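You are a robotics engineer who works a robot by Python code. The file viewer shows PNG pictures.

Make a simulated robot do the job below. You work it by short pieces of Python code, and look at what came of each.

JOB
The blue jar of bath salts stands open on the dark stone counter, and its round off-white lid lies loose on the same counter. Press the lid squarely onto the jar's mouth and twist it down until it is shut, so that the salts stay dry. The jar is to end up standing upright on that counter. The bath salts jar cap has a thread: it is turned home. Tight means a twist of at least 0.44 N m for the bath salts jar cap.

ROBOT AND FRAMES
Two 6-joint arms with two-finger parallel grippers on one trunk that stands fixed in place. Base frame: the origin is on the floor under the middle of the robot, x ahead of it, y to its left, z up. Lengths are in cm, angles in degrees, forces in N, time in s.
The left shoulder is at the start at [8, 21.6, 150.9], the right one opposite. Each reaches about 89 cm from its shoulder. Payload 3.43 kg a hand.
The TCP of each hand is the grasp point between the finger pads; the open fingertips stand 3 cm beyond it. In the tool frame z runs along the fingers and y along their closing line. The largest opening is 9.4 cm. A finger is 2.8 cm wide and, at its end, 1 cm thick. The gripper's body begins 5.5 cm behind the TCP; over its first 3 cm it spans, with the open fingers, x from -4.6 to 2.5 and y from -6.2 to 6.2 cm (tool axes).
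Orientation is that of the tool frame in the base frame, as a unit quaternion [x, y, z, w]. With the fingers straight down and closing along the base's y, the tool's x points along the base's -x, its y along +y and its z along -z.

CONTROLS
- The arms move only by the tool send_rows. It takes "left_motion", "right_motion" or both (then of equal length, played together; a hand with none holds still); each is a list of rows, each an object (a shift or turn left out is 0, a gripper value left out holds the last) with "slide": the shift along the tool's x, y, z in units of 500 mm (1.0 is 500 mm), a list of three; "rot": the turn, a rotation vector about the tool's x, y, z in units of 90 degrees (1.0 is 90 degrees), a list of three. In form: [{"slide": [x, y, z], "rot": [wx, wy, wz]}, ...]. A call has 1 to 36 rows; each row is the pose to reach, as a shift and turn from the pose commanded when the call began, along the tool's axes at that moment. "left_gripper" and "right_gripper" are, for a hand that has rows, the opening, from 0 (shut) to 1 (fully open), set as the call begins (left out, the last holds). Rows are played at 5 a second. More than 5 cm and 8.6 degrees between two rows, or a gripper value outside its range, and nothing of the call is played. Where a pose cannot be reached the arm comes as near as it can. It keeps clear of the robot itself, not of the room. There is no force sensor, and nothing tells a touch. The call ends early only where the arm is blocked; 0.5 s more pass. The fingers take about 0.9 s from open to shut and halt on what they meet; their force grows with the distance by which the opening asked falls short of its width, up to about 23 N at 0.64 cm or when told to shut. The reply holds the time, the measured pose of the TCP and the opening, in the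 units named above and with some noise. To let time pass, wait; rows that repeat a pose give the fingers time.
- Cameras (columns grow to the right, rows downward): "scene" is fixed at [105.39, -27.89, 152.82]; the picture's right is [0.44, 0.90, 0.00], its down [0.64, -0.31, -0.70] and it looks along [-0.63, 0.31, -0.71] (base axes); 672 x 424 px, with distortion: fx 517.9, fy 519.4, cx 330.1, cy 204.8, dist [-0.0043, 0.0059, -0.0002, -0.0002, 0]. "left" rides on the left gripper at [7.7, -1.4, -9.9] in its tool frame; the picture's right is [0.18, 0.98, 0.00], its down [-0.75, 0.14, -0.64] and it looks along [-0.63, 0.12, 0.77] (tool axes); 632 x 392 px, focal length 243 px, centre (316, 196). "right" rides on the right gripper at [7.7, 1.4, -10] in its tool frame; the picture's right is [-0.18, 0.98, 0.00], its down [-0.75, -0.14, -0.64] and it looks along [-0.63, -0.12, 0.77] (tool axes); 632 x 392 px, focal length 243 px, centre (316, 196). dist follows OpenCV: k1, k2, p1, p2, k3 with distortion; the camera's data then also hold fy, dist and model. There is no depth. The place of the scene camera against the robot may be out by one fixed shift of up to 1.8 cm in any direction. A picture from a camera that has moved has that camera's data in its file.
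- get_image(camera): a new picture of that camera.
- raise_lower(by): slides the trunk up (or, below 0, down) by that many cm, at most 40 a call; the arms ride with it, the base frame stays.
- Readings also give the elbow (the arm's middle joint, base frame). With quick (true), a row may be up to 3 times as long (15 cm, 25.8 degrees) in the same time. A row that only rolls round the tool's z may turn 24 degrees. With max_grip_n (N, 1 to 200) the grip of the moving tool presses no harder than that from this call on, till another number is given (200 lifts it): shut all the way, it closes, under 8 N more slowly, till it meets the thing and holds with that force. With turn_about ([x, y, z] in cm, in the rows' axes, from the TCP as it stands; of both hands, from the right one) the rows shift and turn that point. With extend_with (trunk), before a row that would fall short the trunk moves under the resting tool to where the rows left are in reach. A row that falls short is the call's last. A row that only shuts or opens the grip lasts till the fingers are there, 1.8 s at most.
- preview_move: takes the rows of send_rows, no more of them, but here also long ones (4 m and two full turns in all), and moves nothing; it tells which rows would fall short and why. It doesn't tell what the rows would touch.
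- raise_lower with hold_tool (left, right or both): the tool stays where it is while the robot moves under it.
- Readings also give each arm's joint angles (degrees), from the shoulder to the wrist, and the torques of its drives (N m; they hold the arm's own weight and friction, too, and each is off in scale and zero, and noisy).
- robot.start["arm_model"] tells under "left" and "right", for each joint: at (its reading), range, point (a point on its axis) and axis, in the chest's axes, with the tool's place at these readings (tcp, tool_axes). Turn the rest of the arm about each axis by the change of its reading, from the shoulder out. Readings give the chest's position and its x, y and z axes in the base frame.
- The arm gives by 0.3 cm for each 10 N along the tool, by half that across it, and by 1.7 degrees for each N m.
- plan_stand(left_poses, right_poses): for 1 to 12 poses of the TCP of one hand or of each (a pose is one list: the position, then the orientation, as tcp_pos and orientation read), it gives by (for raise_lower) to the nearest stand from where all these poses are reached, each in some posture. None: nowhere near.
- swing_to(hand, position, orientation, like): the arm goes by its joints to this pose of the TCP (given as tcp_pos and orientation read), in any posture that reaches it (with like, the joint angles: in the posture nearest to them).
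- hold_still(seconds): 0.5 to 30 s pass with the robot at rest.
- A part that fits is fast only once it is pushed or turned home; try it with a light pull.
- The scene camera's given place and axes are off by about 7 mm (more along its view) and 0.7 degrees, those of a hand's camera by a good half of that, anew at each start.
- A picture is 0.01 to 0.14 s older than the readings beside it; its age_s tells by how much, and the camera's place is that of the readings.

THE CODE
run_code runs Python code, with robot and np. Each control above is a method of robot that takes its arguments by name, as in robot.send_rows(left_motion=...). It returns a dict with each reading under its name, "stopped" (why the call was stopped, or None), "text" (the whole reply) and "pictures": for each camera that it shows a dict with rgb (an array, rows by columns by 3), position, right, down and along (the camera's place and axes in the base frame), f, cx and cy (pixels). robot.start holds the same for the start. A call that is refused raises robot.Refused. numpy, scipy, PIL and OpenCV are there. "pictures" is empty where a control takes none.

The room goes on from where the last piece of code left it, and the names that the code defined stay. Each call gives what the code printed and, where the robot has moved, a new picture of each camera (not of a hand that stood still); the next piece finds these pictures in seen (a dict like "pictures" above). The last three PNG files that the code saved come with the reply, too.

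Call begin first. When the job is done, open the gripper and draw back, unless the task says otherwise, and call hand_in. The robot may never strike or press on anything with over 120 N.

Request:
begin()

```text
The code runs in /workdir/runs/start0.
time: 0.0
left_tcp_pos: [60.52, 20.06, 106.88]
left_orientation: [0.0, 1.0, 0.0, 0.0]
left_gripper_width: 9.44
left_joint angles: [-1.6, 29.7, 0.0, 78.0, 0.0, -107.8, 1.6]
left_joint torques: [0.44, 16.19, 0.66, 6.9, 0.04, 0.06, -0.18]
left_elbow: [29.29, 21.2, 121.04]
right_tcp_pos: [58.93, -26.46, 110.15]
right_orientation: [0.0, 1.0, 0.0, 0.001]
right_gripper_width: 9.42
right_joint angles: [5.4, 28.9, 0.0, 85.6, 0.0, -114.5, -5.4]
right_joint torques: [-1.16, 18.34, 0.28, 6.52, 0.08, -0.15, 0.0]
right_elbow: [28.75, -23.55, 120.96]
trunk travel left (down, up): [-84.0, 0.0]
chest position: [0.12, -0.04, 150.8]
chest axes: [[1.0, 0.0002, -0.0003], [-0.0002, 1.0, 0.0], [0.0003, 0.0, 1.0]]
at 0 s; pictures: scene, right, left
```

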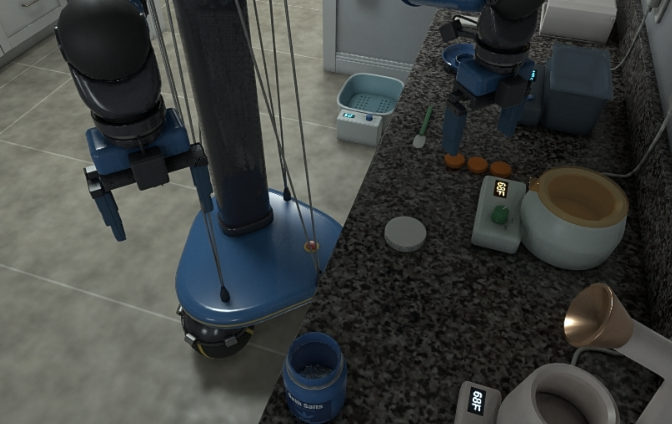

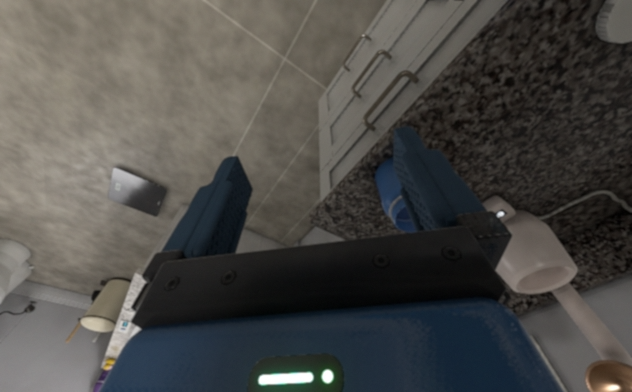

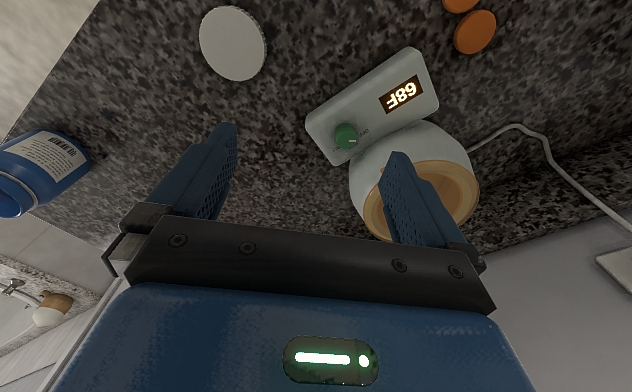

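```python
import json
s=robot.start
print(s.keys())
for k,v in s['pictures'].items():
    print(k,{a:(b if a!='rgb' else b.shape) for a,b in v.items()})
print(json.dumps(s['arm_model'],default=str))
from PIL import Image
for k,v in s['pictures'].items():
    im=Image.fromarray(v['rgb']); im=im.resize((im.width*2,im.height*2),Image.LANCZOS); im.save(f'{k}.png')
```

```text
dict_keys(['stopped', 'text', 'time', 'left_tcp_pos', 'left_orientation', 'left_gripper_width', 'left_joint angles', 'left_joint torques', 'left_elbow', 'right_tcp_pos', 'right_orientation', 'right_gripper_width', 'right_joint angles', 'right_joint torques', 'right_elbow', 'trunk travel left (down, up)', 'chest position', 'chest axes', 'pictures', 'arm_model'])
scene {'position': array([105.39, -27.89, 152.82]), 'right': array([0.4363, 0.8998, 0.    ]), 'down': array([ 0.6394, -0.31  , -0.7036]), 'along': array([-0.6331,  0.307 , -0.7106]), 'f': 517.9, 'cx': 330.1, 'cy': 204.8, 'fy': 519.4, 'dist': array([-0.0043,  0.0059, -0.0002, -0.0002,  0.    ]), 'model': 'radial', 'age_s': 0.046, 'rgb': (424, 672, 3)}
right {'position': array([ 51.27, -24.95, 120.06]), 'right': array([0.1843, 0.9829, 0.0014]), 'down': array([ 0.7538, -0.1423,  0.6417]), 'along': array([ 0.6308, -0.1171, -0.767 ]), 'f': 243.0, 'cx': 316.0, 'cy': 196.0, 'age_s': 0.027, 'rgb': (392, 632, 3)}
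left {'position': array([ 52.72,  18.7 , 116.76]), 'right': array([-0.1836,  0.983 ,  0.0014]), 'down': array([0.754 , 0.14  , 0.6419]), 'along': array([ 0.6307,  0.1189, -0.7668]), 'f': 243.0, 'cx': 316.0, 'cy': 196.0, 'age_s': 0.034, 'rgb': (392, 632, 3)}
{"left": {"at": [-1.58, 29.73, 0.0, 78.04, 0.0, -107.78, 1.59], "range": [[-107.0, 107.0], [-66.0, 124.0], [0.0, 0.0], [2.0, 147.0], [-164.0, 164.0], [-115.0, 115.0], [-172.0, 172.0]], "point": [[7.95, 21.57, 10.21], [7.96, 21.57, 0.02], [13.35, 21.42, -9.42], [29.15, 20.98, -29.61], [39.95, 20.68, -30.03], [60.5, 20.11, -23.43], [60.5, 20.11, -30.43]], "axis": [[-0.0003, 0.0, 1.0], [-0.0276, -0.9996, 0.0], [0.0, 0.0, 0.0], [-0.0276, -0.9996, 0.0], [-0.9518, 0.0263, -0.3056], [-0.0276, -0.9996, 0.0], [-0.0003, 0.0, 1.0]], "slides": [false, false, false, false, false, false, false], "tcp": [60.51, 20.11, -43.93], "tool_axes": [[-1.0, -0.0001, -0.0003], [-0.0001, 1.0, 0.0], [0.0003, 0.0, -1.0]]}, "right": {"at": [5.42, 28.85, 0.0, 85.62, -0.01, -114.47, -5.43], "range": [[-107.0, 107.0], [-66.0, 124.0], [0.0, 0.0], [2.0, 147.0], [-164.0, 164.0], [-115.0, 115.0], [-172.0, 172.0]], "point": [[7.95, -21.56, 10.21], [7.96, -21.56, 0.02], [13.18, -22.06, -9.5], [28.6, -23.52, -29.93], [39.34, -24.54, -29.08], [58.9, -26.4, -20.13], [58.9, -26.4, -27.13]], "axis": [[0.0003, 0.0, -1.0], [-0.0945, -0.9955, 0.0], [0.0, 0.0, 0.0], [-0.0945, -0.9955, 0.0], [0.9059, -0.086, 0.4146], [-0.0946, -0.9955, 0.0001], [0.0004, -0.0001, -1.0]], "slides": [false, false, false, false, false, false, false], "tcp": [58.91, -26.4, -40.63], "tool_axes": [[-1.0, -0.0001, -0.0004], [-0.0001, 1.0, -0.0001], [0.0004, -0.0001, -1.0]]}}
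at 0 s; pictures: scene.png, right.png, left.png
```

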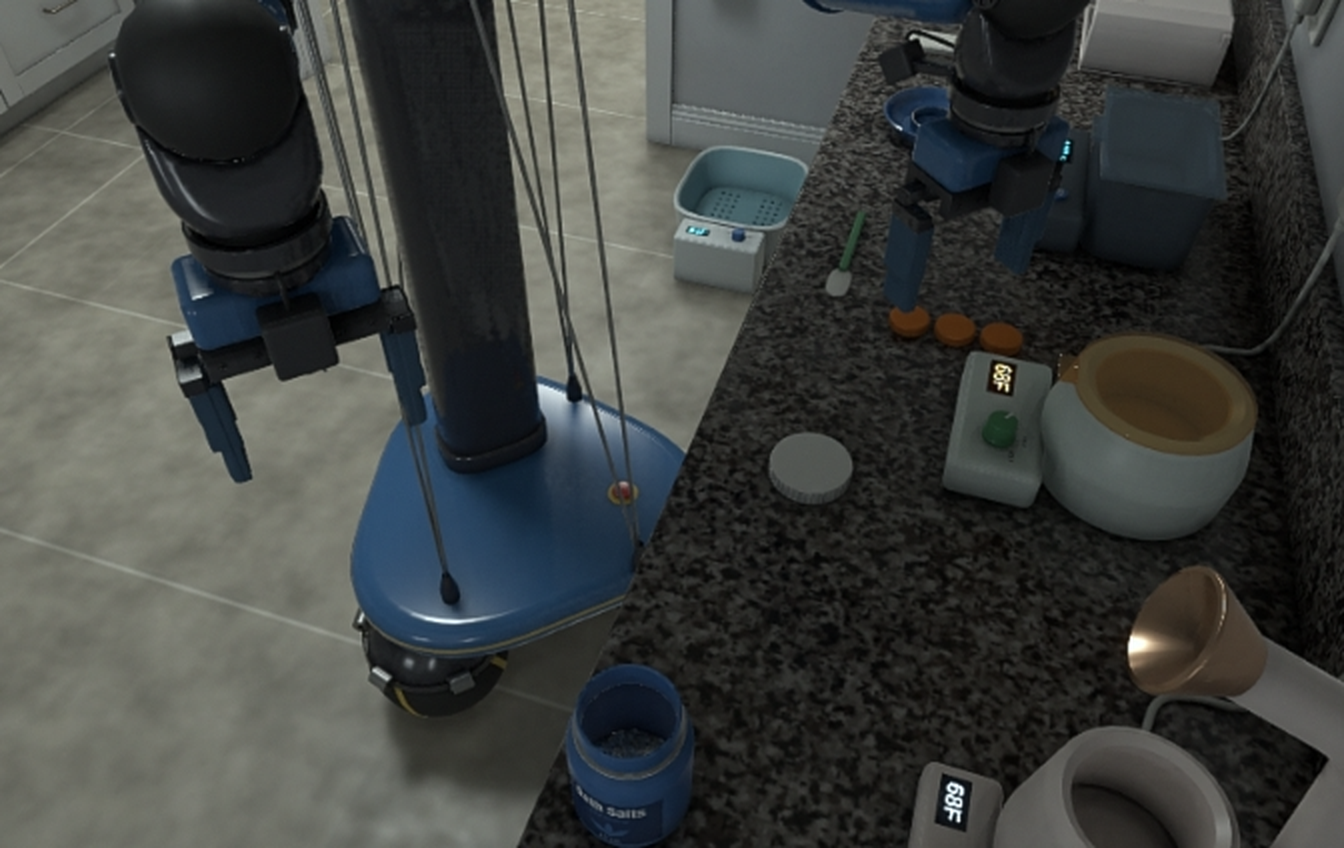

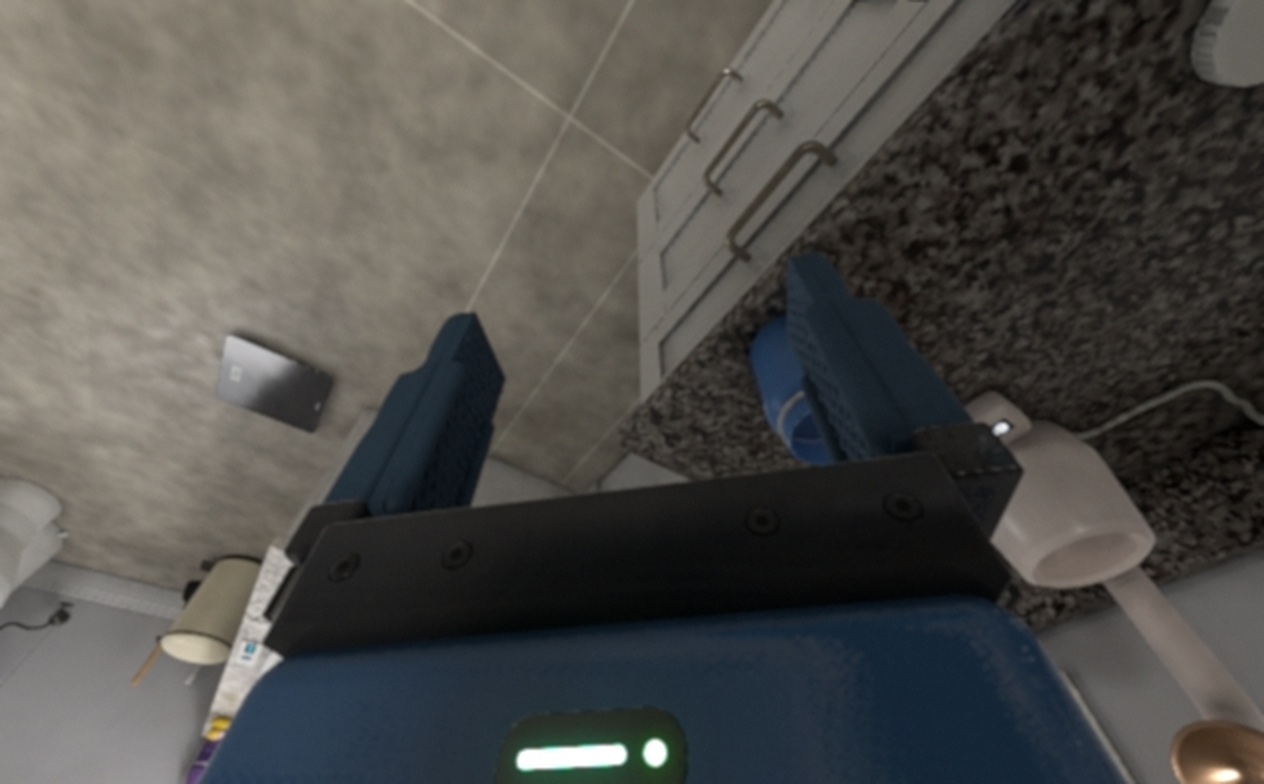

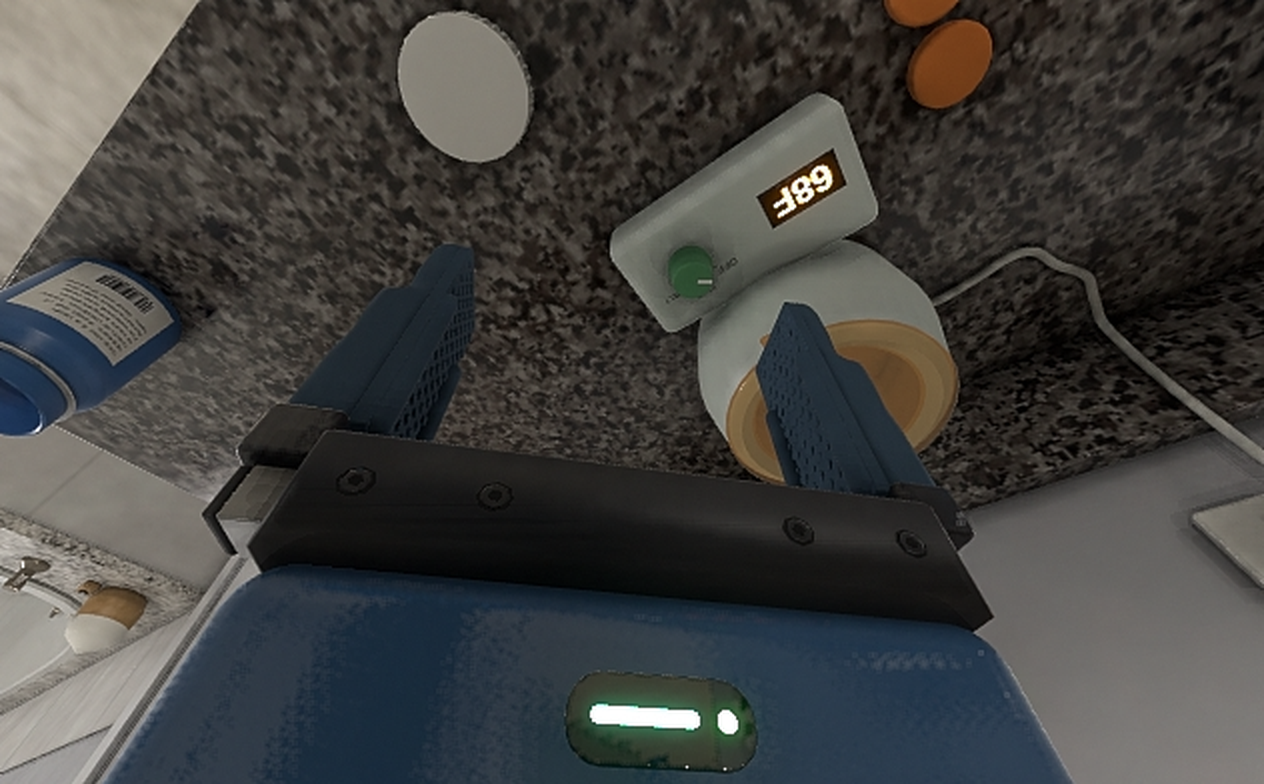

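```python
import cv2
from scipy.spatial.transform import Rotation as Rot
from scipy.optimize import least_squares
def ray(c,u,v):
    x=(u-c['cx'])/c['f']; y=(v-c['cy'])/c.get('fy',c['f'])
    if 'dist' in c:
        K=np.array([[c['f'],0,c['cx']],[0,c['fy'],c['cy']],[0,0,1]])
        x,y=cv2.undistortPoints(np.array([[[u,v]]],float),K,np.array(c['dist'],float))[0,0]
    d=x*np.array(c['right'])+y*np.array(c['down'])+np.array(c['along'])
    return np.array(c['position'],float),d/np.linalg.norm(d)
def proj(c,P):
    P=np.atleast_2d(P)-c['position']
    z=P@c['along']; x=P@c['right']/z; y=P@c['down']/z
    if 'dist' in c:
        k1,k2,p1,p2,k3=c['dist']; r2=x*x+y*y; g=1+k1*r2+k2*r2**2
        x,y=x*g+2*p1*x*y+p2*(r2+2*x*x), y*g+p1*(r2+2*y*y)+2*p2*x*y
    return np.stack([c['f']*x+c['cx'],c.get('fy',c['f'])*y+c['cy']],1)
def tri(obs):
    A=np.zeros((3,3));b=np.zeros(3);rs=[]
    for c,u,v in obs:
        o,d=ray(c,u,v);M=np.eye(3)-np.outer(d,d);A+=M;b+=M@o;rs.append((o,M))
    P=np.linalg.solve(A,b)
    return P.round(2),[round(np.linalg.norm(M@(P-o)),2) for o,M in rs]
def onz(c,u,v,z):
    o,d=ray(c,u,v);return o+d*(z-o[2])/d[2]
p0=s['pictures']
print('lid',tri([(p0['scene'],405.3,231.5),(p0['left'],231.5,43.5)]))
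print('knob',tri([(p0['scene'],500,212),(p0['left'],345,137)]))
print('orange',tri([(p0['scene'],500.5,168),(p0['left'],475,32)]))
print('jar mouth',tri([(p0['scene'],315,354),(p0['left'],-3,195),(p0['right'],409,219)]))
def crop(c,x0,y0,x1,y1,k,name,gamma=1.0):
    a=c['rgb'][y0:y1,x0:x1]
    a=(255*(a/255.)**gamma).astype(np.uint8)
    Image.fromarray(a).resize(((x1-x0)*k,(y1-y0)*k),Image.BICUBIC).save(name)
crop(p0['scene'],260,314,370,424,8,'a.png',0.6)
crop(p0['scene'],370,200,440,270,10,'b.png',0.6)
crop(p0['left'],0,110,120,230,8,'c.png',0.7)
```

```text
lid (array([58.05, 10.12, 86.31]), [np.float64(0.65), np.float64(0.65)])
knob (array([64.27, 23.89, 91.1 ]), [np.float64(0.48), np.float64(0.48)])
orange (array([52.58, 34.46, 87.55]), [np.float64(0.48), np.float64(0.48)])
jar mouth (array([ 77.39, -15.81,  95.34]), [np.float64(0.98), np.float64(1.15), np.float64(0.93)])
at 0 s; pictures: a.png, b.png, c.png
```

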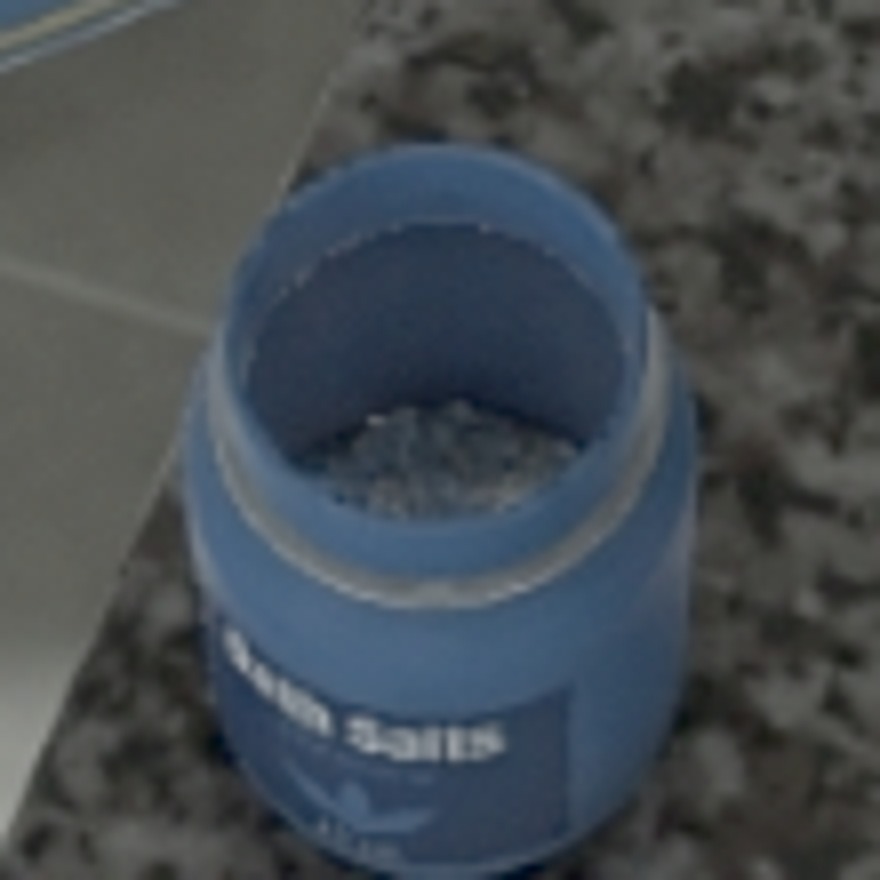

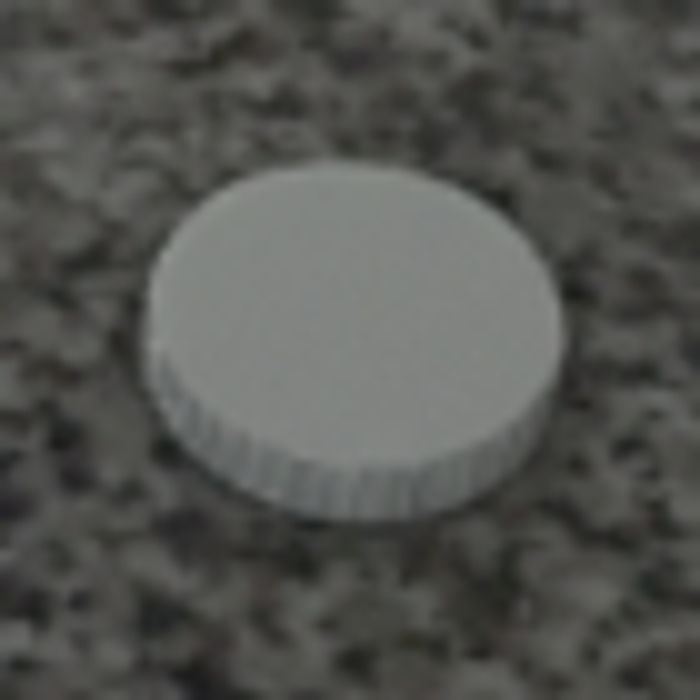

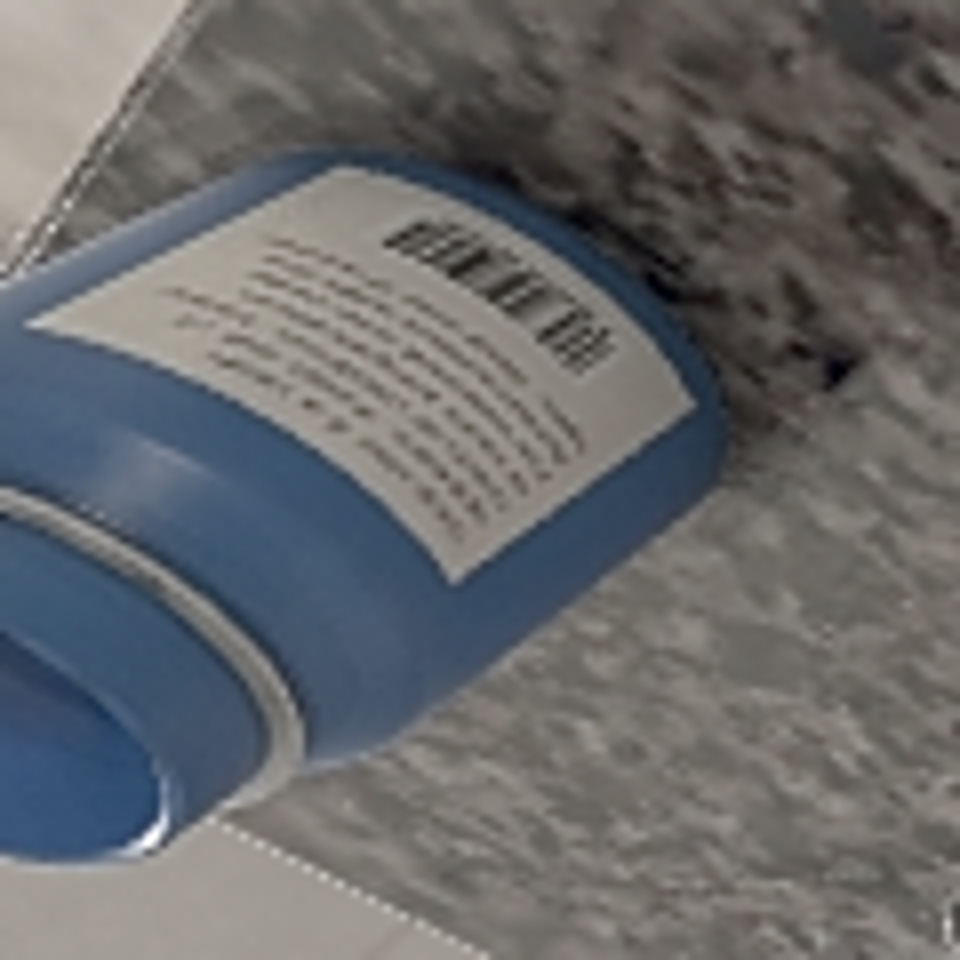

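```python
for uv in [(260,424),(300,330),(343,228),(380,142),(436,10)]:
    print('edge scene',onz(p0['scene'],*uv,85).round(1))
for uv in [(98,0),(4,141)]: print('edge left',onz(p0['left'],*uv,85).round(1))
for uv in [(510,0),(312,213)]: print('edge right',onz(p0['right'],*uv,85).round(1))
for n,uv in dict(warm1=(472,245),warm2=(515,252),pot2a=(460,384),pot2b=(495,388),bowl=(570,268)).items():
    print(n,onz(p0['scene'],*uv,87).round(1))
print('lamp',tri([(p0['scene'],590,316),(p0['right'],612,378)]))
# top view mosaics
def topview(c,z,x0=30,x1=110,y0=-45,y1=45,k=10):
    xs=np.arange(x1,x0,-1/k); ys=np.arange(y1,y0,-1/k)
    X,Y=np.meshgrid(xs,ys,indexing='ij')
    P=np.stack([X.ravel(),Y.ravel(),np.full(X.size,z)],1)
    uv=proj(c,P).astype(np.float32).reshape(X.shape+(2,))
    return cv2.remap(c['rgb'],uv[...,0],uv[...,1],cv2.INTER_CUBIC)
a=topview(p0['scene'],85); a=(255*(a/255.)**0.6).astype(np.uint8)
for x in range(30,111,10):
    cv2.line(a,(0,(110-x)*10),(900,(110-x)*10),(255,255,0),1); cv2.putText(a,str(x),(2,(110-x)*10-2),0,0.5,(255,255,0))
for y in range(-40,41,10):
    cv2.line(a,((45-y)*10,0),((45-y)*10,800),(255,255,0),1); cv2.putText(a,str(y),((45-y)*10+2,14),0,0.5,(255,255,0))
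Image.fromarray(a).save('a.png')
```

```text
edge scene [ 77.  -24.2  85. ]
edge scene [ 66.5 -14.   85. ]
edge scene [51.1  1.  85. ]
edge scene [32.9 18.9 85. ]
edge scene [-13.6  64.4  85. ]
edge left [57.3 -2.9 85. ]
edge left [ 76.9 -22.1  85. ]
edge right [55.9 -3.6 85. ]
edge right [ 84.3 -31.9  85. ]
warm1 [65.5 17.7 87. ]
warm2 [69.8 23.1 87. ]
pot2a [84.5  1.5 87. ]
pot2b [87.   5.4 87. ]
bowl [76.2 28.8 87. ]
lamp (array([ 92.67,   4.03, 112.14]), [np.float64(0.65), np.float64(0.65)])
at 0 s; pictures: a.png
```

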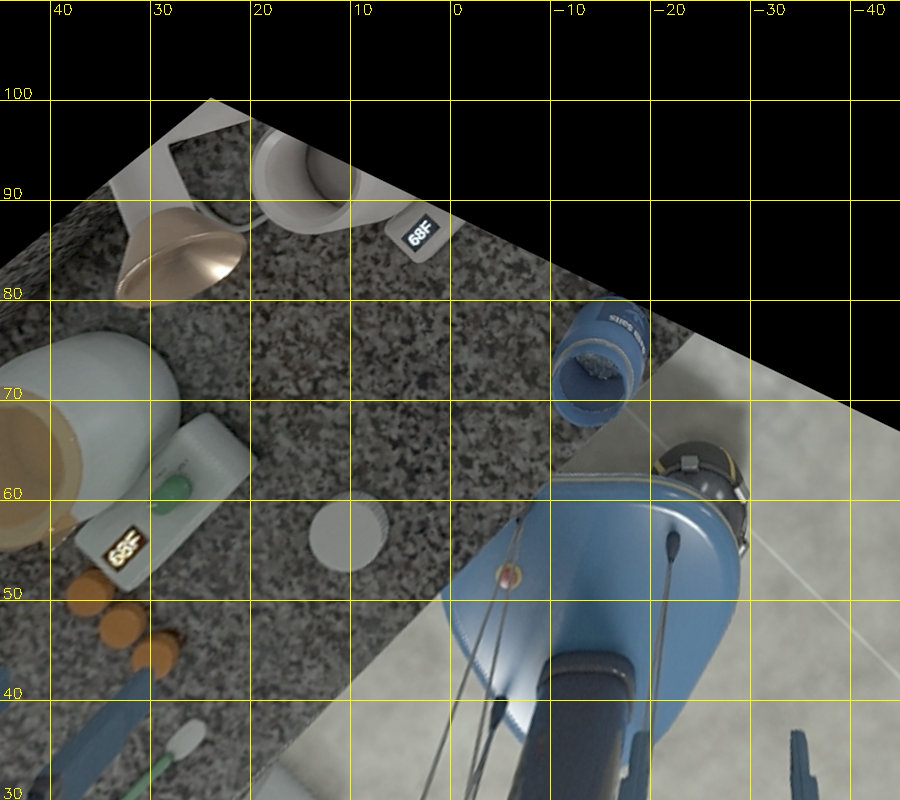

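```python
AM=s['arm_model']
last=dict(s)
def meas(h,r=None):
    r=r or last
    return np.array(r[h+'_tcp_pos'],float),Rot.from_quat(r[h+'_orientation'])
cmd={h:meas(h,s) for h in('left','right')}
def upd(r):
    global last
    last=r; return r
def show(r=None):
    r=r or last
    print('t',r.get('time'),'stopped',r['stopped'],'chest',r.get('chest position'))
    for h in('left','right'):
        if h+'_tcp_pos' in r:
            p,R=meas(h,r)
            print(h,p,'z-axis',R.as_matrix()[:,2].round(3),'x-axis',R.as_matrix()[:,0].round(3),'w',r[h+'_gripper_width'],'q',r[h+'_joint angles'],'tau',r[h+'_joint torques'])
def mkrows(h,wps,v=2.5,w=6.0,start=None,hold=0):
    p0_,R0=start or cmd[h]; rows=[]; pa,Ra=p0_,R0
    for pb,Rb in wps:
        pb=np.array(pb,float); rv=(Ra.inv()*Rb).as_rotvec()
        n=max(1,int(np.ceil(max(np.linalg.norm(pb-pa)/v,np.degrees(np.linalg.norm(rv))/w)-1e-6)))
        for i in range(1,n+1):
            p=pa+(pb-pa)*i/n; R=Ra*Rot.from_rotvec(rv*i/n)
            rows.append({'slide':(R0.inv().apply(p-p0_)/50).tolist(),'rot':((R0.inv()*R).as_rotvec()/(np.pi/2)).tolist()})
        pa,Ra=pb,Rb
    rows+= [rows[-1]]*hold
    return rows
def move(h,p=None,R=None,v=2.5,w=6.0,grip=None,hold=0,wps=None,**kw):
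    if wps is None: wps=[(cmd[h][0] if p is None else np.array(p,float),cmd[h][1] if R is None else R)]
    rows=mkrows(h,wps,v,w,hold=hold)
    a={h+'_motion':rows}
    if grip is not None: a[h+'_gripper']=grip
    r=upd(robot.send_rows(**a,**kw))
    cmd[h]=(np.array(wps[-1][0],float),wps[-1][1])
    pm,Rm=meas(h)
    e=pm-cmd[h][0]; er=np.degrees((Rm*cmd[h][1].inv()).as_rotvec())
    if r['stopped'] or np.linalg.norm(e)>0.6 or np.linalg.norm(er)>1.5: print('!!',h,r['stopped'],e.round(2),er.round(1)); print(r['text'])
    return r
DOWN=Rot.from_quat([0,1,0,0])
def down(yaw,tx=0,ty=0): return Rot.from_euler('z',yaw,degrees=True)*DOWN*Rot.from_euler('xy',[tx,ty],degrees=True)
def prev(h,wps,v=5,w=8):
    r=robot.preview_move(**{h+'_motion':mkrows(h,wps,v,w)}); return r['text']
views=[]
def snap(cam):
    r=robot.get_image(camera=cam); c=dict(r['pictures'][cam]); c['cam']=cam
    if cam!='scene':
        c['pose']=meas(cam,r if cam+'_tcp_pos' in r else last)
    views.append(c); return c
r=robot.get_image(camera='left'); print(r.keys()); print(r['text'])
print(prev('left',[((58,10,104),down(0,0,-15))]))
print(prev('left',[((58,10,104),down(0,0,15))]))
print(down(0,0,15).as_matrix().round(2))
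```

```text
dict_keys(['stopped', 'text', 'taken', 'pictures'])
taken
every row is in reach
every row is in reach
[[-0.97  0.   -0.26]
 [ 0.    1.    0.  ]
 [ 0.26  0.   -0.97]]
at 0 s; pictures: scene
```

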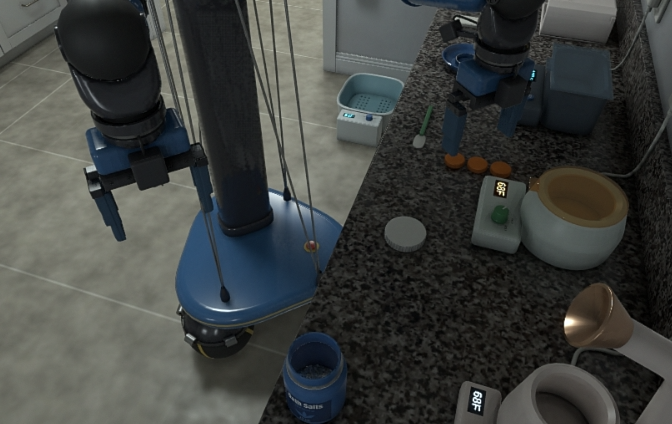

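```python
for k in ('left','right'):
    c=dict(p0[k]); c['cam']=k; c['pose']=meas(k,s); views.append(c)
poses=[((54,10,102),down(0)),((55,12,100),down(-45)),((62,2,103),down(-45,0,-8)),((58,12,101),down(-90))]
ims=[]
for p,R in poses:
    print(prev('left',[(p,R)]))
    move('left',p,R,hold=2); show(); ims.append(snap('left')['rgb'])
Image.fromarray(np.vstack([np.hstack(ims[:2]),np.hstack(ims[2:])])).save('a.png')
```

```text
every row is in reach
t 1.9 stopped None chest [0.14, -0.03, 150.8]
left [ 54.17  10.14 102.08] z-axis [ 0.  0. -1.] x-axis [-1.  0.  0.] w 9.44 q [-14.0, 19.9, 0.0, 84.9, 0.0, -104.8, 14.0] tau [1.71, 13.85, 0.3, 7.29, 0.08, 0.06, -0.16]
right [ 58.97 -26.45 110.11] z-axis [ 0.002  0.    -1.   ] x-axis [-1.     0.    -0.002] w 9.42 q [5.4, 28.9, 0.0, 85.5, 0.0, -114.4, -5.4] tau [-0.52, 18.52, 0.01, 6.84, 0.22, -0.15, 0.03]
every row is in reach
t 3.9 stopped None chest [0.1, -0.03, 150.8]
left [ 54.89  11.97 100.05] z-axis [ 0.003 -0.003 -1.   ] x-axis [-0.707  0.707 -0.004] w 9.44 q [-11.4, 20.1, 0.0, 80.8, 0.2, -100.8, -33.7] tau [0.34, 14.16, 0.06, 7.12, -0.09, 0.12, -0.04]
right [ 58.95 -26.46 110.13] z-axis [ 0.002  0.    -1.   ] x-axis [-1.     0.    -0.002] w 9.42 q [5.4, 28.9, 0.0, 85.5, 0.0, -114.4, -5.4] tau [-1.09, 18.23, 0.2, 7.25, 0.14, -0.13, 0.02]
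every row is in reach
t 5.8 stopped None chest [0.09, -0.01, 150.8]
left [ 61.84   2.01 102.94] z-axis [ 0.095 -0.098 -0.991] x-axis [-0.699  0.702 -0.137] w 9.44 q [-18.7, 33.2, 0.0, 64.6, 3.5, -90.8, -26.1] tau [1.04, 17.14, 0.33, 7.33, 0.23, 0.29, -0.19]
right [ 58.91 -26.42 110.18] z-axis [ 0.002  0.    -1.   ] x-axis [-1.     0.    -0.002] w 9.42 q [5.4, 28.9, 0.0, 85.6, 0.0, -114.5, -5.4] tau [-0.68, 18.18, 0.59, 6.44, 0.14, -0.1, -0.03]
every row is in reach
t 7.9 stopped None chest [0.11, -0.02, 150.8]
left [ 58.09  12.15 101.11] z-axis [-0.001 -0.001 -1.   ] x-axis [-0.001  1.    -0.001] w 9.44 q [-10.7, 25.7, 0.0, 74.2, 0.0, -99.9, -79.2] tau [0.19, 15.29, 0.05, 6.58, -0.16, 0.2, -0.04]
right [ 58.92 -26.43 110.17] z-axis [ 0.002  0.    -1.   ] x-axis [-1.     0.    -0.002] w 9.42 q [5.4, 28.9, 0.0, 85.6, 0.0, -114.5, -5.4] tau [-0.76, 18.38, 0.23, 6.58, 0.07, -0.1, 0.02]
at 8 s; pictures: scene, left, a.png
```

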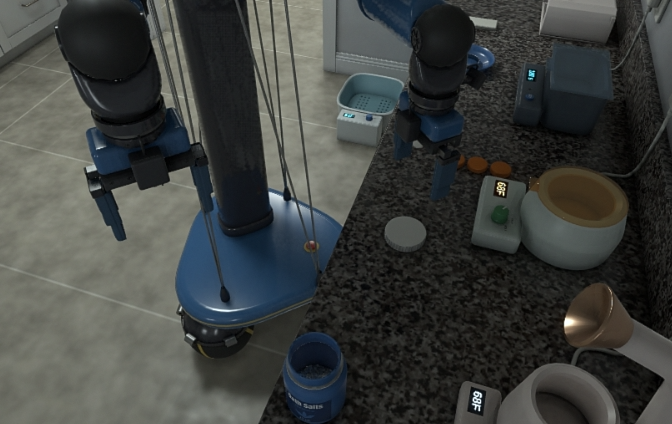

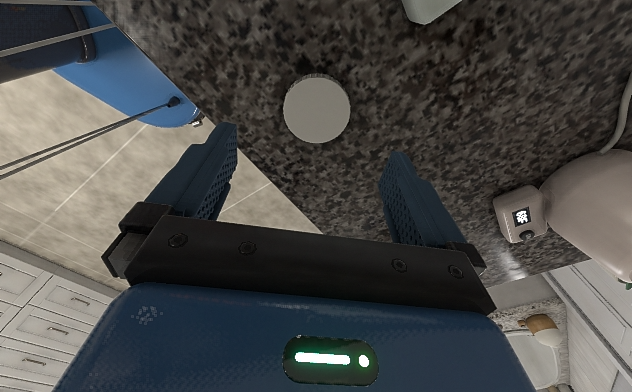

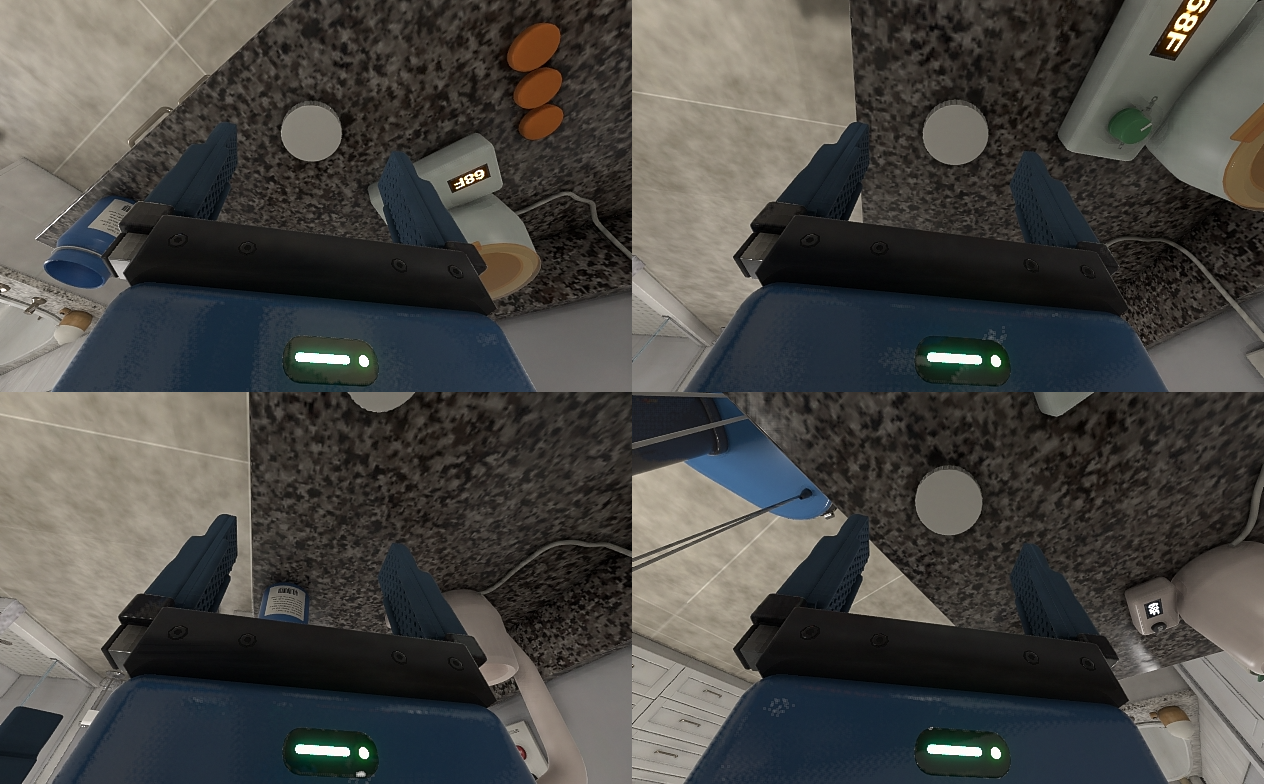

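```python
poses=[((59,9,101),down(-160)),((64,2,104),down(-45,0,-8)),((70,-5,107),down(-45,0,-30)),((72,-7,108),down(-10,0,-30)),((57,8,101),down(50)),((58,9,100),down(125))]
ims=[]
for i,(p,R) in enumerate(poses):
    t=prev('left',[(p,R)]); print(t)
    if 'every row' not in t: continue
    move('left',p,R,hold=2,w=7); print(last['left_tcp_pos'],last['left_joint angles']); ims.append(snap('left')['rgb'])
while len(ims)<6: ims.append(ims[0]*0)
Image.fromarray(np.vstack([np.hstack(ims[:2]),np.hstack(ims[2:4]),np.hstack(ims[4:])])).save('a.png')
```

```text
every row is in reach
[58.96, 9.02, 101.03] [-13.8, 28.5, 0.0, 69.6, -0.1, -98.0, -146.2]
every row is in reach
[64.04, 2.07, 103.98] [-17.9, 37.0, 0.0, 59.9, 3.7, -89.9, -27.0]
every row is in reach
[70.07, -5.08, 106.84] [-19.3, 40.1, 0.0, 55.1, 13.6, -68.5, -27.7]
every row is in reach
[72.06, -6.92, 108.05] [-26.4, 45.1, 0.0, 47.7, -9.0, -63.9, 18.2]
every row is in reach
[57.02, 8.03, 101.06] [-15.5, 25.4, 0.0, 74.5, -0.1, -100.0, 65.4]
every row is in reach
[58.05, 8.86, 99.89] [-14.1, 26.8, 0.0, 70.4, 0.1, -97.3, 139.4]
at 23 s; pictures: scene, left, a.png
```

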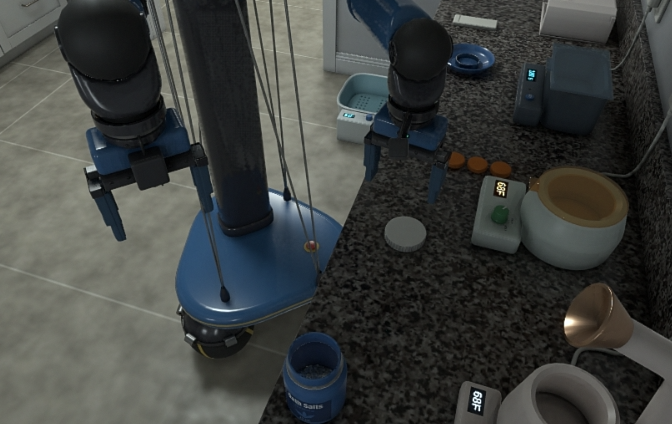

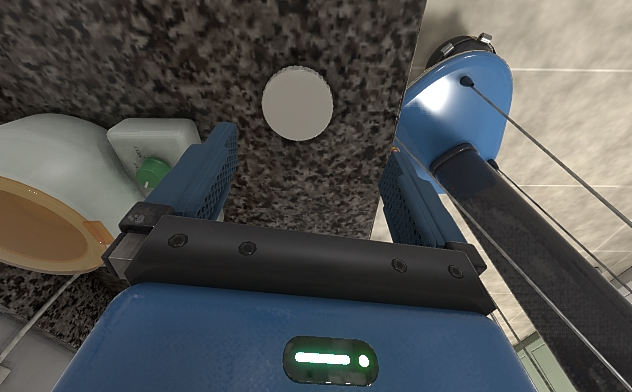

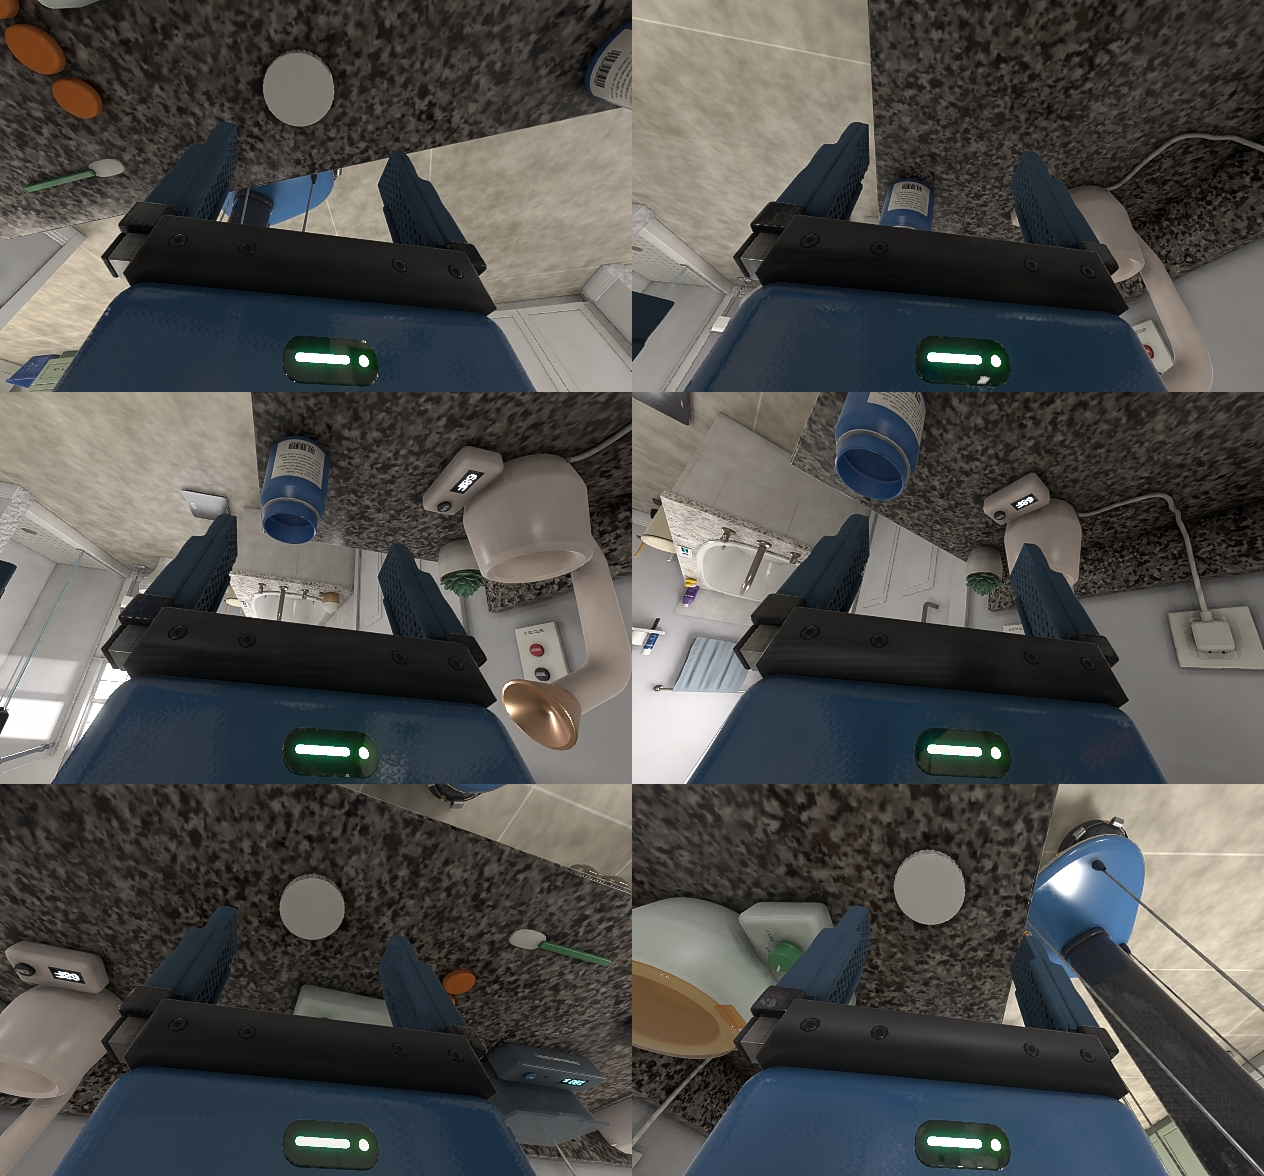

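```python
from scipy.sparse import lil_matrix
snap('scene')
cal={k:np.zeros(6) for k in('left','right','scene')}
def fix(c,d=None,dv=None):
    d=cal[c['cam']] if d is None else d
    if dv is not None: d=d+dv
    B=np.stack([c['right'],c['down'],c['along']],1)
    u_,_,vt=np.linalg.svd(B);B=u_@vt
    B2=B@Rot.from_rotvec(np.radians(d[3:])).as_matrix()
    o=dict(c); o['position']=c['position']+B@d[:3]; o['right'],o['down'],o['along']=B2.T
    return o
gm={}
m=np.ones((392,632),np.uint8)
cv2.fillPoly(m,[np.array([(40,392),(105,290),(95,255),(118,208),(145,195),(180,148),(215,115),(243,118),(243,185),(230,215),(380,232),(372,175),(388,145),(412,148),(445,185),(470,235),(495,250),(490,280),(545,392)])],0); gm['left']=m
gm['right']=m[:,::-1].copy(); gm['right']=cv2.erode(gm['right'],np.ones((11,11),np.uint8))
gm['scene']=np.ones((424,672),np.uint8)
K=8; X0,X1,Y0,Y1=35,95,-30,35
xs=np.arange(X0,X1,1/K); ys=np.arange(Y0,Y1,1/K); GX,GY=np.meshgrid(xs,ys,indexing='ij')
def rect(c,z):
    cf=fix(c); P=np.stack([GX.ravel(),GY.ravel(),np.full(GX.size,z)],1)
    uv=proj(cf,P).astype(np.float32).reshape(GX.shape+(2,))
    g=cv2.cvtColor(c['rgb'],cv2.COLOR_RGB2GRAY).astype(np.float32)
    im=cv2.remap(g,uv[...,0],uv[...,1],cv2.INTER_CUBIC)
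    mk=cv2.remap(gm[c['cam']],uv[...,0],uv[...,1],cv2.INTER_NEAREST)
    D=P-cf['position']; dist=np.linalg.norm(D,axis=1)
    mk=mk*((D@cf['along']>0)&(-D[:,2]/dist>0.5)).reshape(GX.shape)*(GX+GY>55)
    im=cv2.GaussianBlur(im,(0,0),1.0)-cv2.GaussianBlur(im,(0,0),8)
    return im,mk.astype(np.uint8)
def match(vs,z,S=14,H=16,th=0.72):
    R_=[rect(c,z) for c in vs]; obs=[]; pts=[]
    for i in range(H+S,len(xs)-H-S,24):
        for j in range(H+S,len(ys)-H-S,24):
            ok=[k for k,(im,mk) in enumerate(R_) if mk[i-H:i+H+1,j-H:j+H+1].all()]
            if len(ok)<2: continue
            P=np.array([xs[i],ys[j],z]); ok.sort(key=lambda k:np.linalg.norm(vs[k]['position']-P)+(20 if vs[k]['cam']=='right' else 0))
            T=R_[ok[0]][0][i-H:i+H+1,j-H:j+H+1]
            if T.std()<4 or np.abs(T).max()>75: continue
            o=[(ok[0],proj(fix(vs[ok[0]]),P)[0])]
            for k in ok[1:]:
                C=cv2.matchTemplate(R_[k][0][i-H-S:i+H+S+1,j-H-S:j+H+S+1],T,cv2.TM_CCOEFF_NORMED)
                a,b=np.unravel_index(C.argmax(),C.shape)
                if C[a,b]<th or a in(0,2*S) or b in(0,2*S): continue
                da=0.5*(C[a-1,b]-C[a+1,b])/(C[a-1,b]-2*C[a,b]+C[a+1,b]); db=0.5*(C[a,b-1]-C[a,b+1])/(C[a,b-1]-2*C[a,b]+C[a,b+1])
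                o.append((k,proj(fix(vs[k]),P+[(a+da-S)/K,(b+db-S)/K,0])[0]))
            if len(o)>=2:
                obs+=[(len(pts),k,*uv) for k,uv in o]; pts.append(P[:2])
    return np.array(obs),np.array(pts)
def bundle(vs,z,obs,pts):
    n=len(vs); names=['left','right','scene']; pi=obs[:,0].astype(int); vi=obs[:,1].astype(int)
    def res(x):
        cs=[fix(c,x[6*names.index(c['cam']):][:6],x[19+6*k:25+6*k]) for k,c in enumerate(vs)]
        # points eliminated: weighted mean of back projections
        Q=np.zeros((len(obs),2)); W=np.zeros(len(obs))
        for k,c in enumerate(cs):
            m=vi==k
            if not m.any(): continue
            xx=(obs[m,2]-c['cx'])/c['f']; yy=(obs[m,3]-c['cy'])/c.get('fy',c['f'])
            if 'dist' in c:
                r2=xx*xx+yy*yy; g=1+c['dist'][0]*r2+c['dist'][1]*r2**2; xx=xx/g; yy=yy/g
            d=np.outer(xx,c['right'])+np.outer(yy,c['down'])+c['along']; t=(x[18]-c['position'][2])/d[:,2]
            Q[m]=c['position'][:2]+d[:,:2]*t[:,None]; W[m]=(c['f']/t)**2
        M=np.stack([np.bincount(pi,W*Q[:,a])/np.bincount(pi,W) for a in(0,1)],1)
        r=np.zeros((len(obs),2))
        for k,c in enumerate(cs):
            m=vi==k
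            if m.any(): r[m]=proj(c,np.c_[M[pi[m]],np.full(m.sum(),x[18])])-obs[m,2:]
        pr=np.r_[x[:12]/np.tile([.3,.3,.3,.4,.4,.4],2),x[12:18]/np.array([1.2,1.2,1.2,.7,.7,.7]),x[19:]/np.tile([.03,.03,.03,.06,.06,.06],n)]
        return np.r_[(r/0.4/np.sqrt(1+(r**2).sum(1,keepdims=True)/1.0)**0.7).ravel(),pr]
    x0=np.r_[cal['left'],cal['right'],cal['scene'],z,np.zeros(6*n)]
    o=least_squares(res,x0,max_nfev=30)
    x=o.x; sd=np.sqrt(np.diag(np.linalg.inv(o.jac.T@o.jac)))
    for i,k in enumerate(names): cal[k]=x[6*i:6*i+6]; print(k,cal[k].round(2),sd[6*i:6*i+6].round(2))
    for k,c in enumerate(vs): c['dv']=x[19+6*k:25+6*k]
    print('z',x[18].round(2),sd[18].round(2),'rms',np.sqrt(np.mean(o.fun[:2*len(obs)]**2))*0.4,'n',np.bincount(vi,minlength=n),'dv rms',np.sqrt((x[19:].reshape(-1,6)**2).mean(0)).round(3))
    return x[18]
ZC=85.0
for it in range(2):
    obs,pts=match(views,ZC,S=18 if it==0 else 10); ZC=bundle(views,ZC,obs,pts)
```

```text
left [ 0.23  0.1  -0.42  0.16  0.04 -0.01] [0.02 0.08 0.07 0.05 0.05 0.05]
right [-0.02 -0.19 -0.3  -0.05 -0.02 -0.11] [0.1  0.12 0.13 0.13 0.12 0.13]
scene [ 0.75  0.78 -0.25  0.09  0.4   0.21] [0.14 0.16 0.15 0.09 0.11 0.1 ]
z 84.66 0.14 rms 0.35348541618550894 n [ 67  51  44  44  76  65  44  82  29  55  62  30 109] dv rms [0.02  0.029 0.024 0.049 0.029 0.036]
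left [ 0.23  0.09 -0.42  0.14  0.04 -0.01] [0.02 0.08 0.07 0.05 0.05 0.05]
right [-0.   -0.23 -0.31 -0.1  -0.05 -0.11] [0.1  0.11 0.12 0.12 0.11 0.12]
scene [ 0.81  0.78 -0.29  0.09  0.36  0.23] [0.13 0.15 0.14 0.09 0.1  0.09]
z 84.64 0.14 rms 0.34363381785840774 n [ 75  57  51  45  80  71  55  84  30  50  71  38 127] dv rms [0.02  0.031 0.026 0.049 0.03  0.043]
at 23 s; pictures: none, as the robot has not moved
```

```python
def F(c): return fix(c,None,c.get('dv'))
def circ(x,y,z,r,n=120):
    a=np.linspace(0,2*np.pi,n,endpoint=False); return np.stack([x+r*np.cos(a),y+r*np.sin(a),np.full(n,z)],1)
def over(c,curves,k=6,box=None,gamma=0.7,pad=12):
    cf=F(c); uv=[proj(cf,P) for P in curves]; al=np.vstack(uv); Hh,Ww=c['rgb'].shape[:2]
    x0,y0,x1,y1=box or (max(0,int(al[:,0].min())-pad),max(0,int(al[:,1].min())-pad),min(Ww,int(al[:,0].max())+pad),min(Hh,int(al[:,1].max())+pad))
    a=(255*(c['rgb'][y0:y1,x0:x1]/255.)**gamma).astype(np.uint8); a=cv2.resize(a,None,fx=k,fy=k,interpolation=cv2.INTER_CUBIC)
    cols=[(255,0,0),(0,255,0),(255,255,0),(255,0,255),(0,255,255),(255,128,0)]
    for i,u in enumerate(uv):
        for p in u: cv2.circle(a,(int(round((p[0]-x0+.5)*k-.5)),int(round((p[1]-y0+.5)*k-.5))),1,cols[i%6],-1)
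    return a
def tile(ims,name,cols=3):
    h=max(i.shape[0] for i in ims); w=max(i.shape[1] for i in ims); rows=-(-len(ims)//cols)
    o=np.zeros((rows*h,cols*w,3),np.uint8)
    for n,i in enumerate(ims): o[n//cols*h:n//cols*h+i.shape[0],n%cols*w:n%cols*w+i.shape[1]]=i
    Image.fromarray(o).save(name)
from scipy.ndimage import map_coordinates
def edgepts(c,x,y,z,r,angs,win=3.0,sign=-1,chan=None):
    cf=F(c); g=(cv2.cvtColor(c['rgb'],cv2.COLOR_RGB2GRAY) if chan is None else chan(c['rgb'].astype(float))).astype(float); out=[]
    for a in angs:
        P=lambda a,r:np.array([x+r*np.cos(a),y+r*np.sin(a),z])
        u=proj(cf,P(a,r))[0]; t=proj(cf,P(a+.01,r))[0]-u; n=np.array([t[1],-t[0]]); n/=np.linalg.norm(n)
        if n@(proj(cf,P(a,r+.1))[0]-u)<0:n=-n
        ss=np.arange(-win,win+.01,.1); q=u+ss[:,None]*n
        if q[:,0].min()<1 or q[:,1].min()<1 or q[:,0].max()>g.shape[1]-2 or q[:,1].max()>g.shape[0]-2: continue
        pr=map_coordinates(g,[q[:,1],q[:,0]],order=3); d=np.gradient(pr)*sign if sign else np.abs(np.gradient(pr))
        i=d.argmax()
        if 0<i<len(ss)-1: out.append(q[i])
    return np.array(out)
def cres(c,uv,x,y,z,r):
    cf=F(c); C=proj(cf,circ(x,y,z,r,360)); d=np.linalg.norm(uv[:,None]-C[None],axis=2); i=d.argmin(1)
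    t=C[(i+1)%360]-C[i-1]; n=np.stack([t[:,1],-t[:,0]],1); n/=np.linalg.norm(n,axis=1)[:,None]
    return ((uv-C[i])*n).sum(1)
print([(i,c['cam']) for i,c in enumerate(views)])
L=np.array([58,9.8,86.1,3.55]); ids=[0,2,3,5,6,10,11,12]
for it in range(3):
    E={}
    for i in ids:
        c=views[i]; a0=np.arctan2(*(L[:2]-c['position'][:2])[::-1])
        E[i]=edgepts(c,*L,a0+np.radians(np.arange(-85,86,5)),win=6 if it==0 else 2.5)
    o=least_squares(lambda p:np.concatenate([cres(views[i],E[i],*p) for i in ids]),L,loss='soft_l1',f_scale=0.3); L=o.x
    print(L.round(2),np.std(o.fun).round(2))
tile([over(views[i],[circ(*L),circ(L[0],L[1],ZC,L[3])],k=5) for i in [0,2,5,6,11,12]],'a.png')
J=tri([(F(views[8]),291,134),(F(views[9]),240,81),(F(views[2]),76,267),(F(views[12]),314,355.5)]); print(J); J=J[0]
tile([over(views[i],[circ(J[0],J[1],J[2],3.2),circ(J[0],J[1],ZC,3.9)],k=5) for i in [8,9,2,12]],'b.png',2)
```

```text
[(0, 'left'), (1, 'right'), (2, 'left'), (3, 'left'), (4, 'left'), (5, 'left'), (6, 'left'), (7, 'left'), (8, 'left'), (9, 'left'), (10, 'left'), (11, 'left'), (12, 'scene')]
[58.25 10.07 85.52  3.85] 2.95
[58.3  10.18 85.55  3.88] 1.28
[58.33 10.27 85.51  3.94] 1.29
(array([ 77.55, -15.33,  95.  ]), [np.float64(0.27), np.float64(0.15), np.float64(0.41), np.float64(0.08)])
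at 23 s; pictures: a.png, b.png
```

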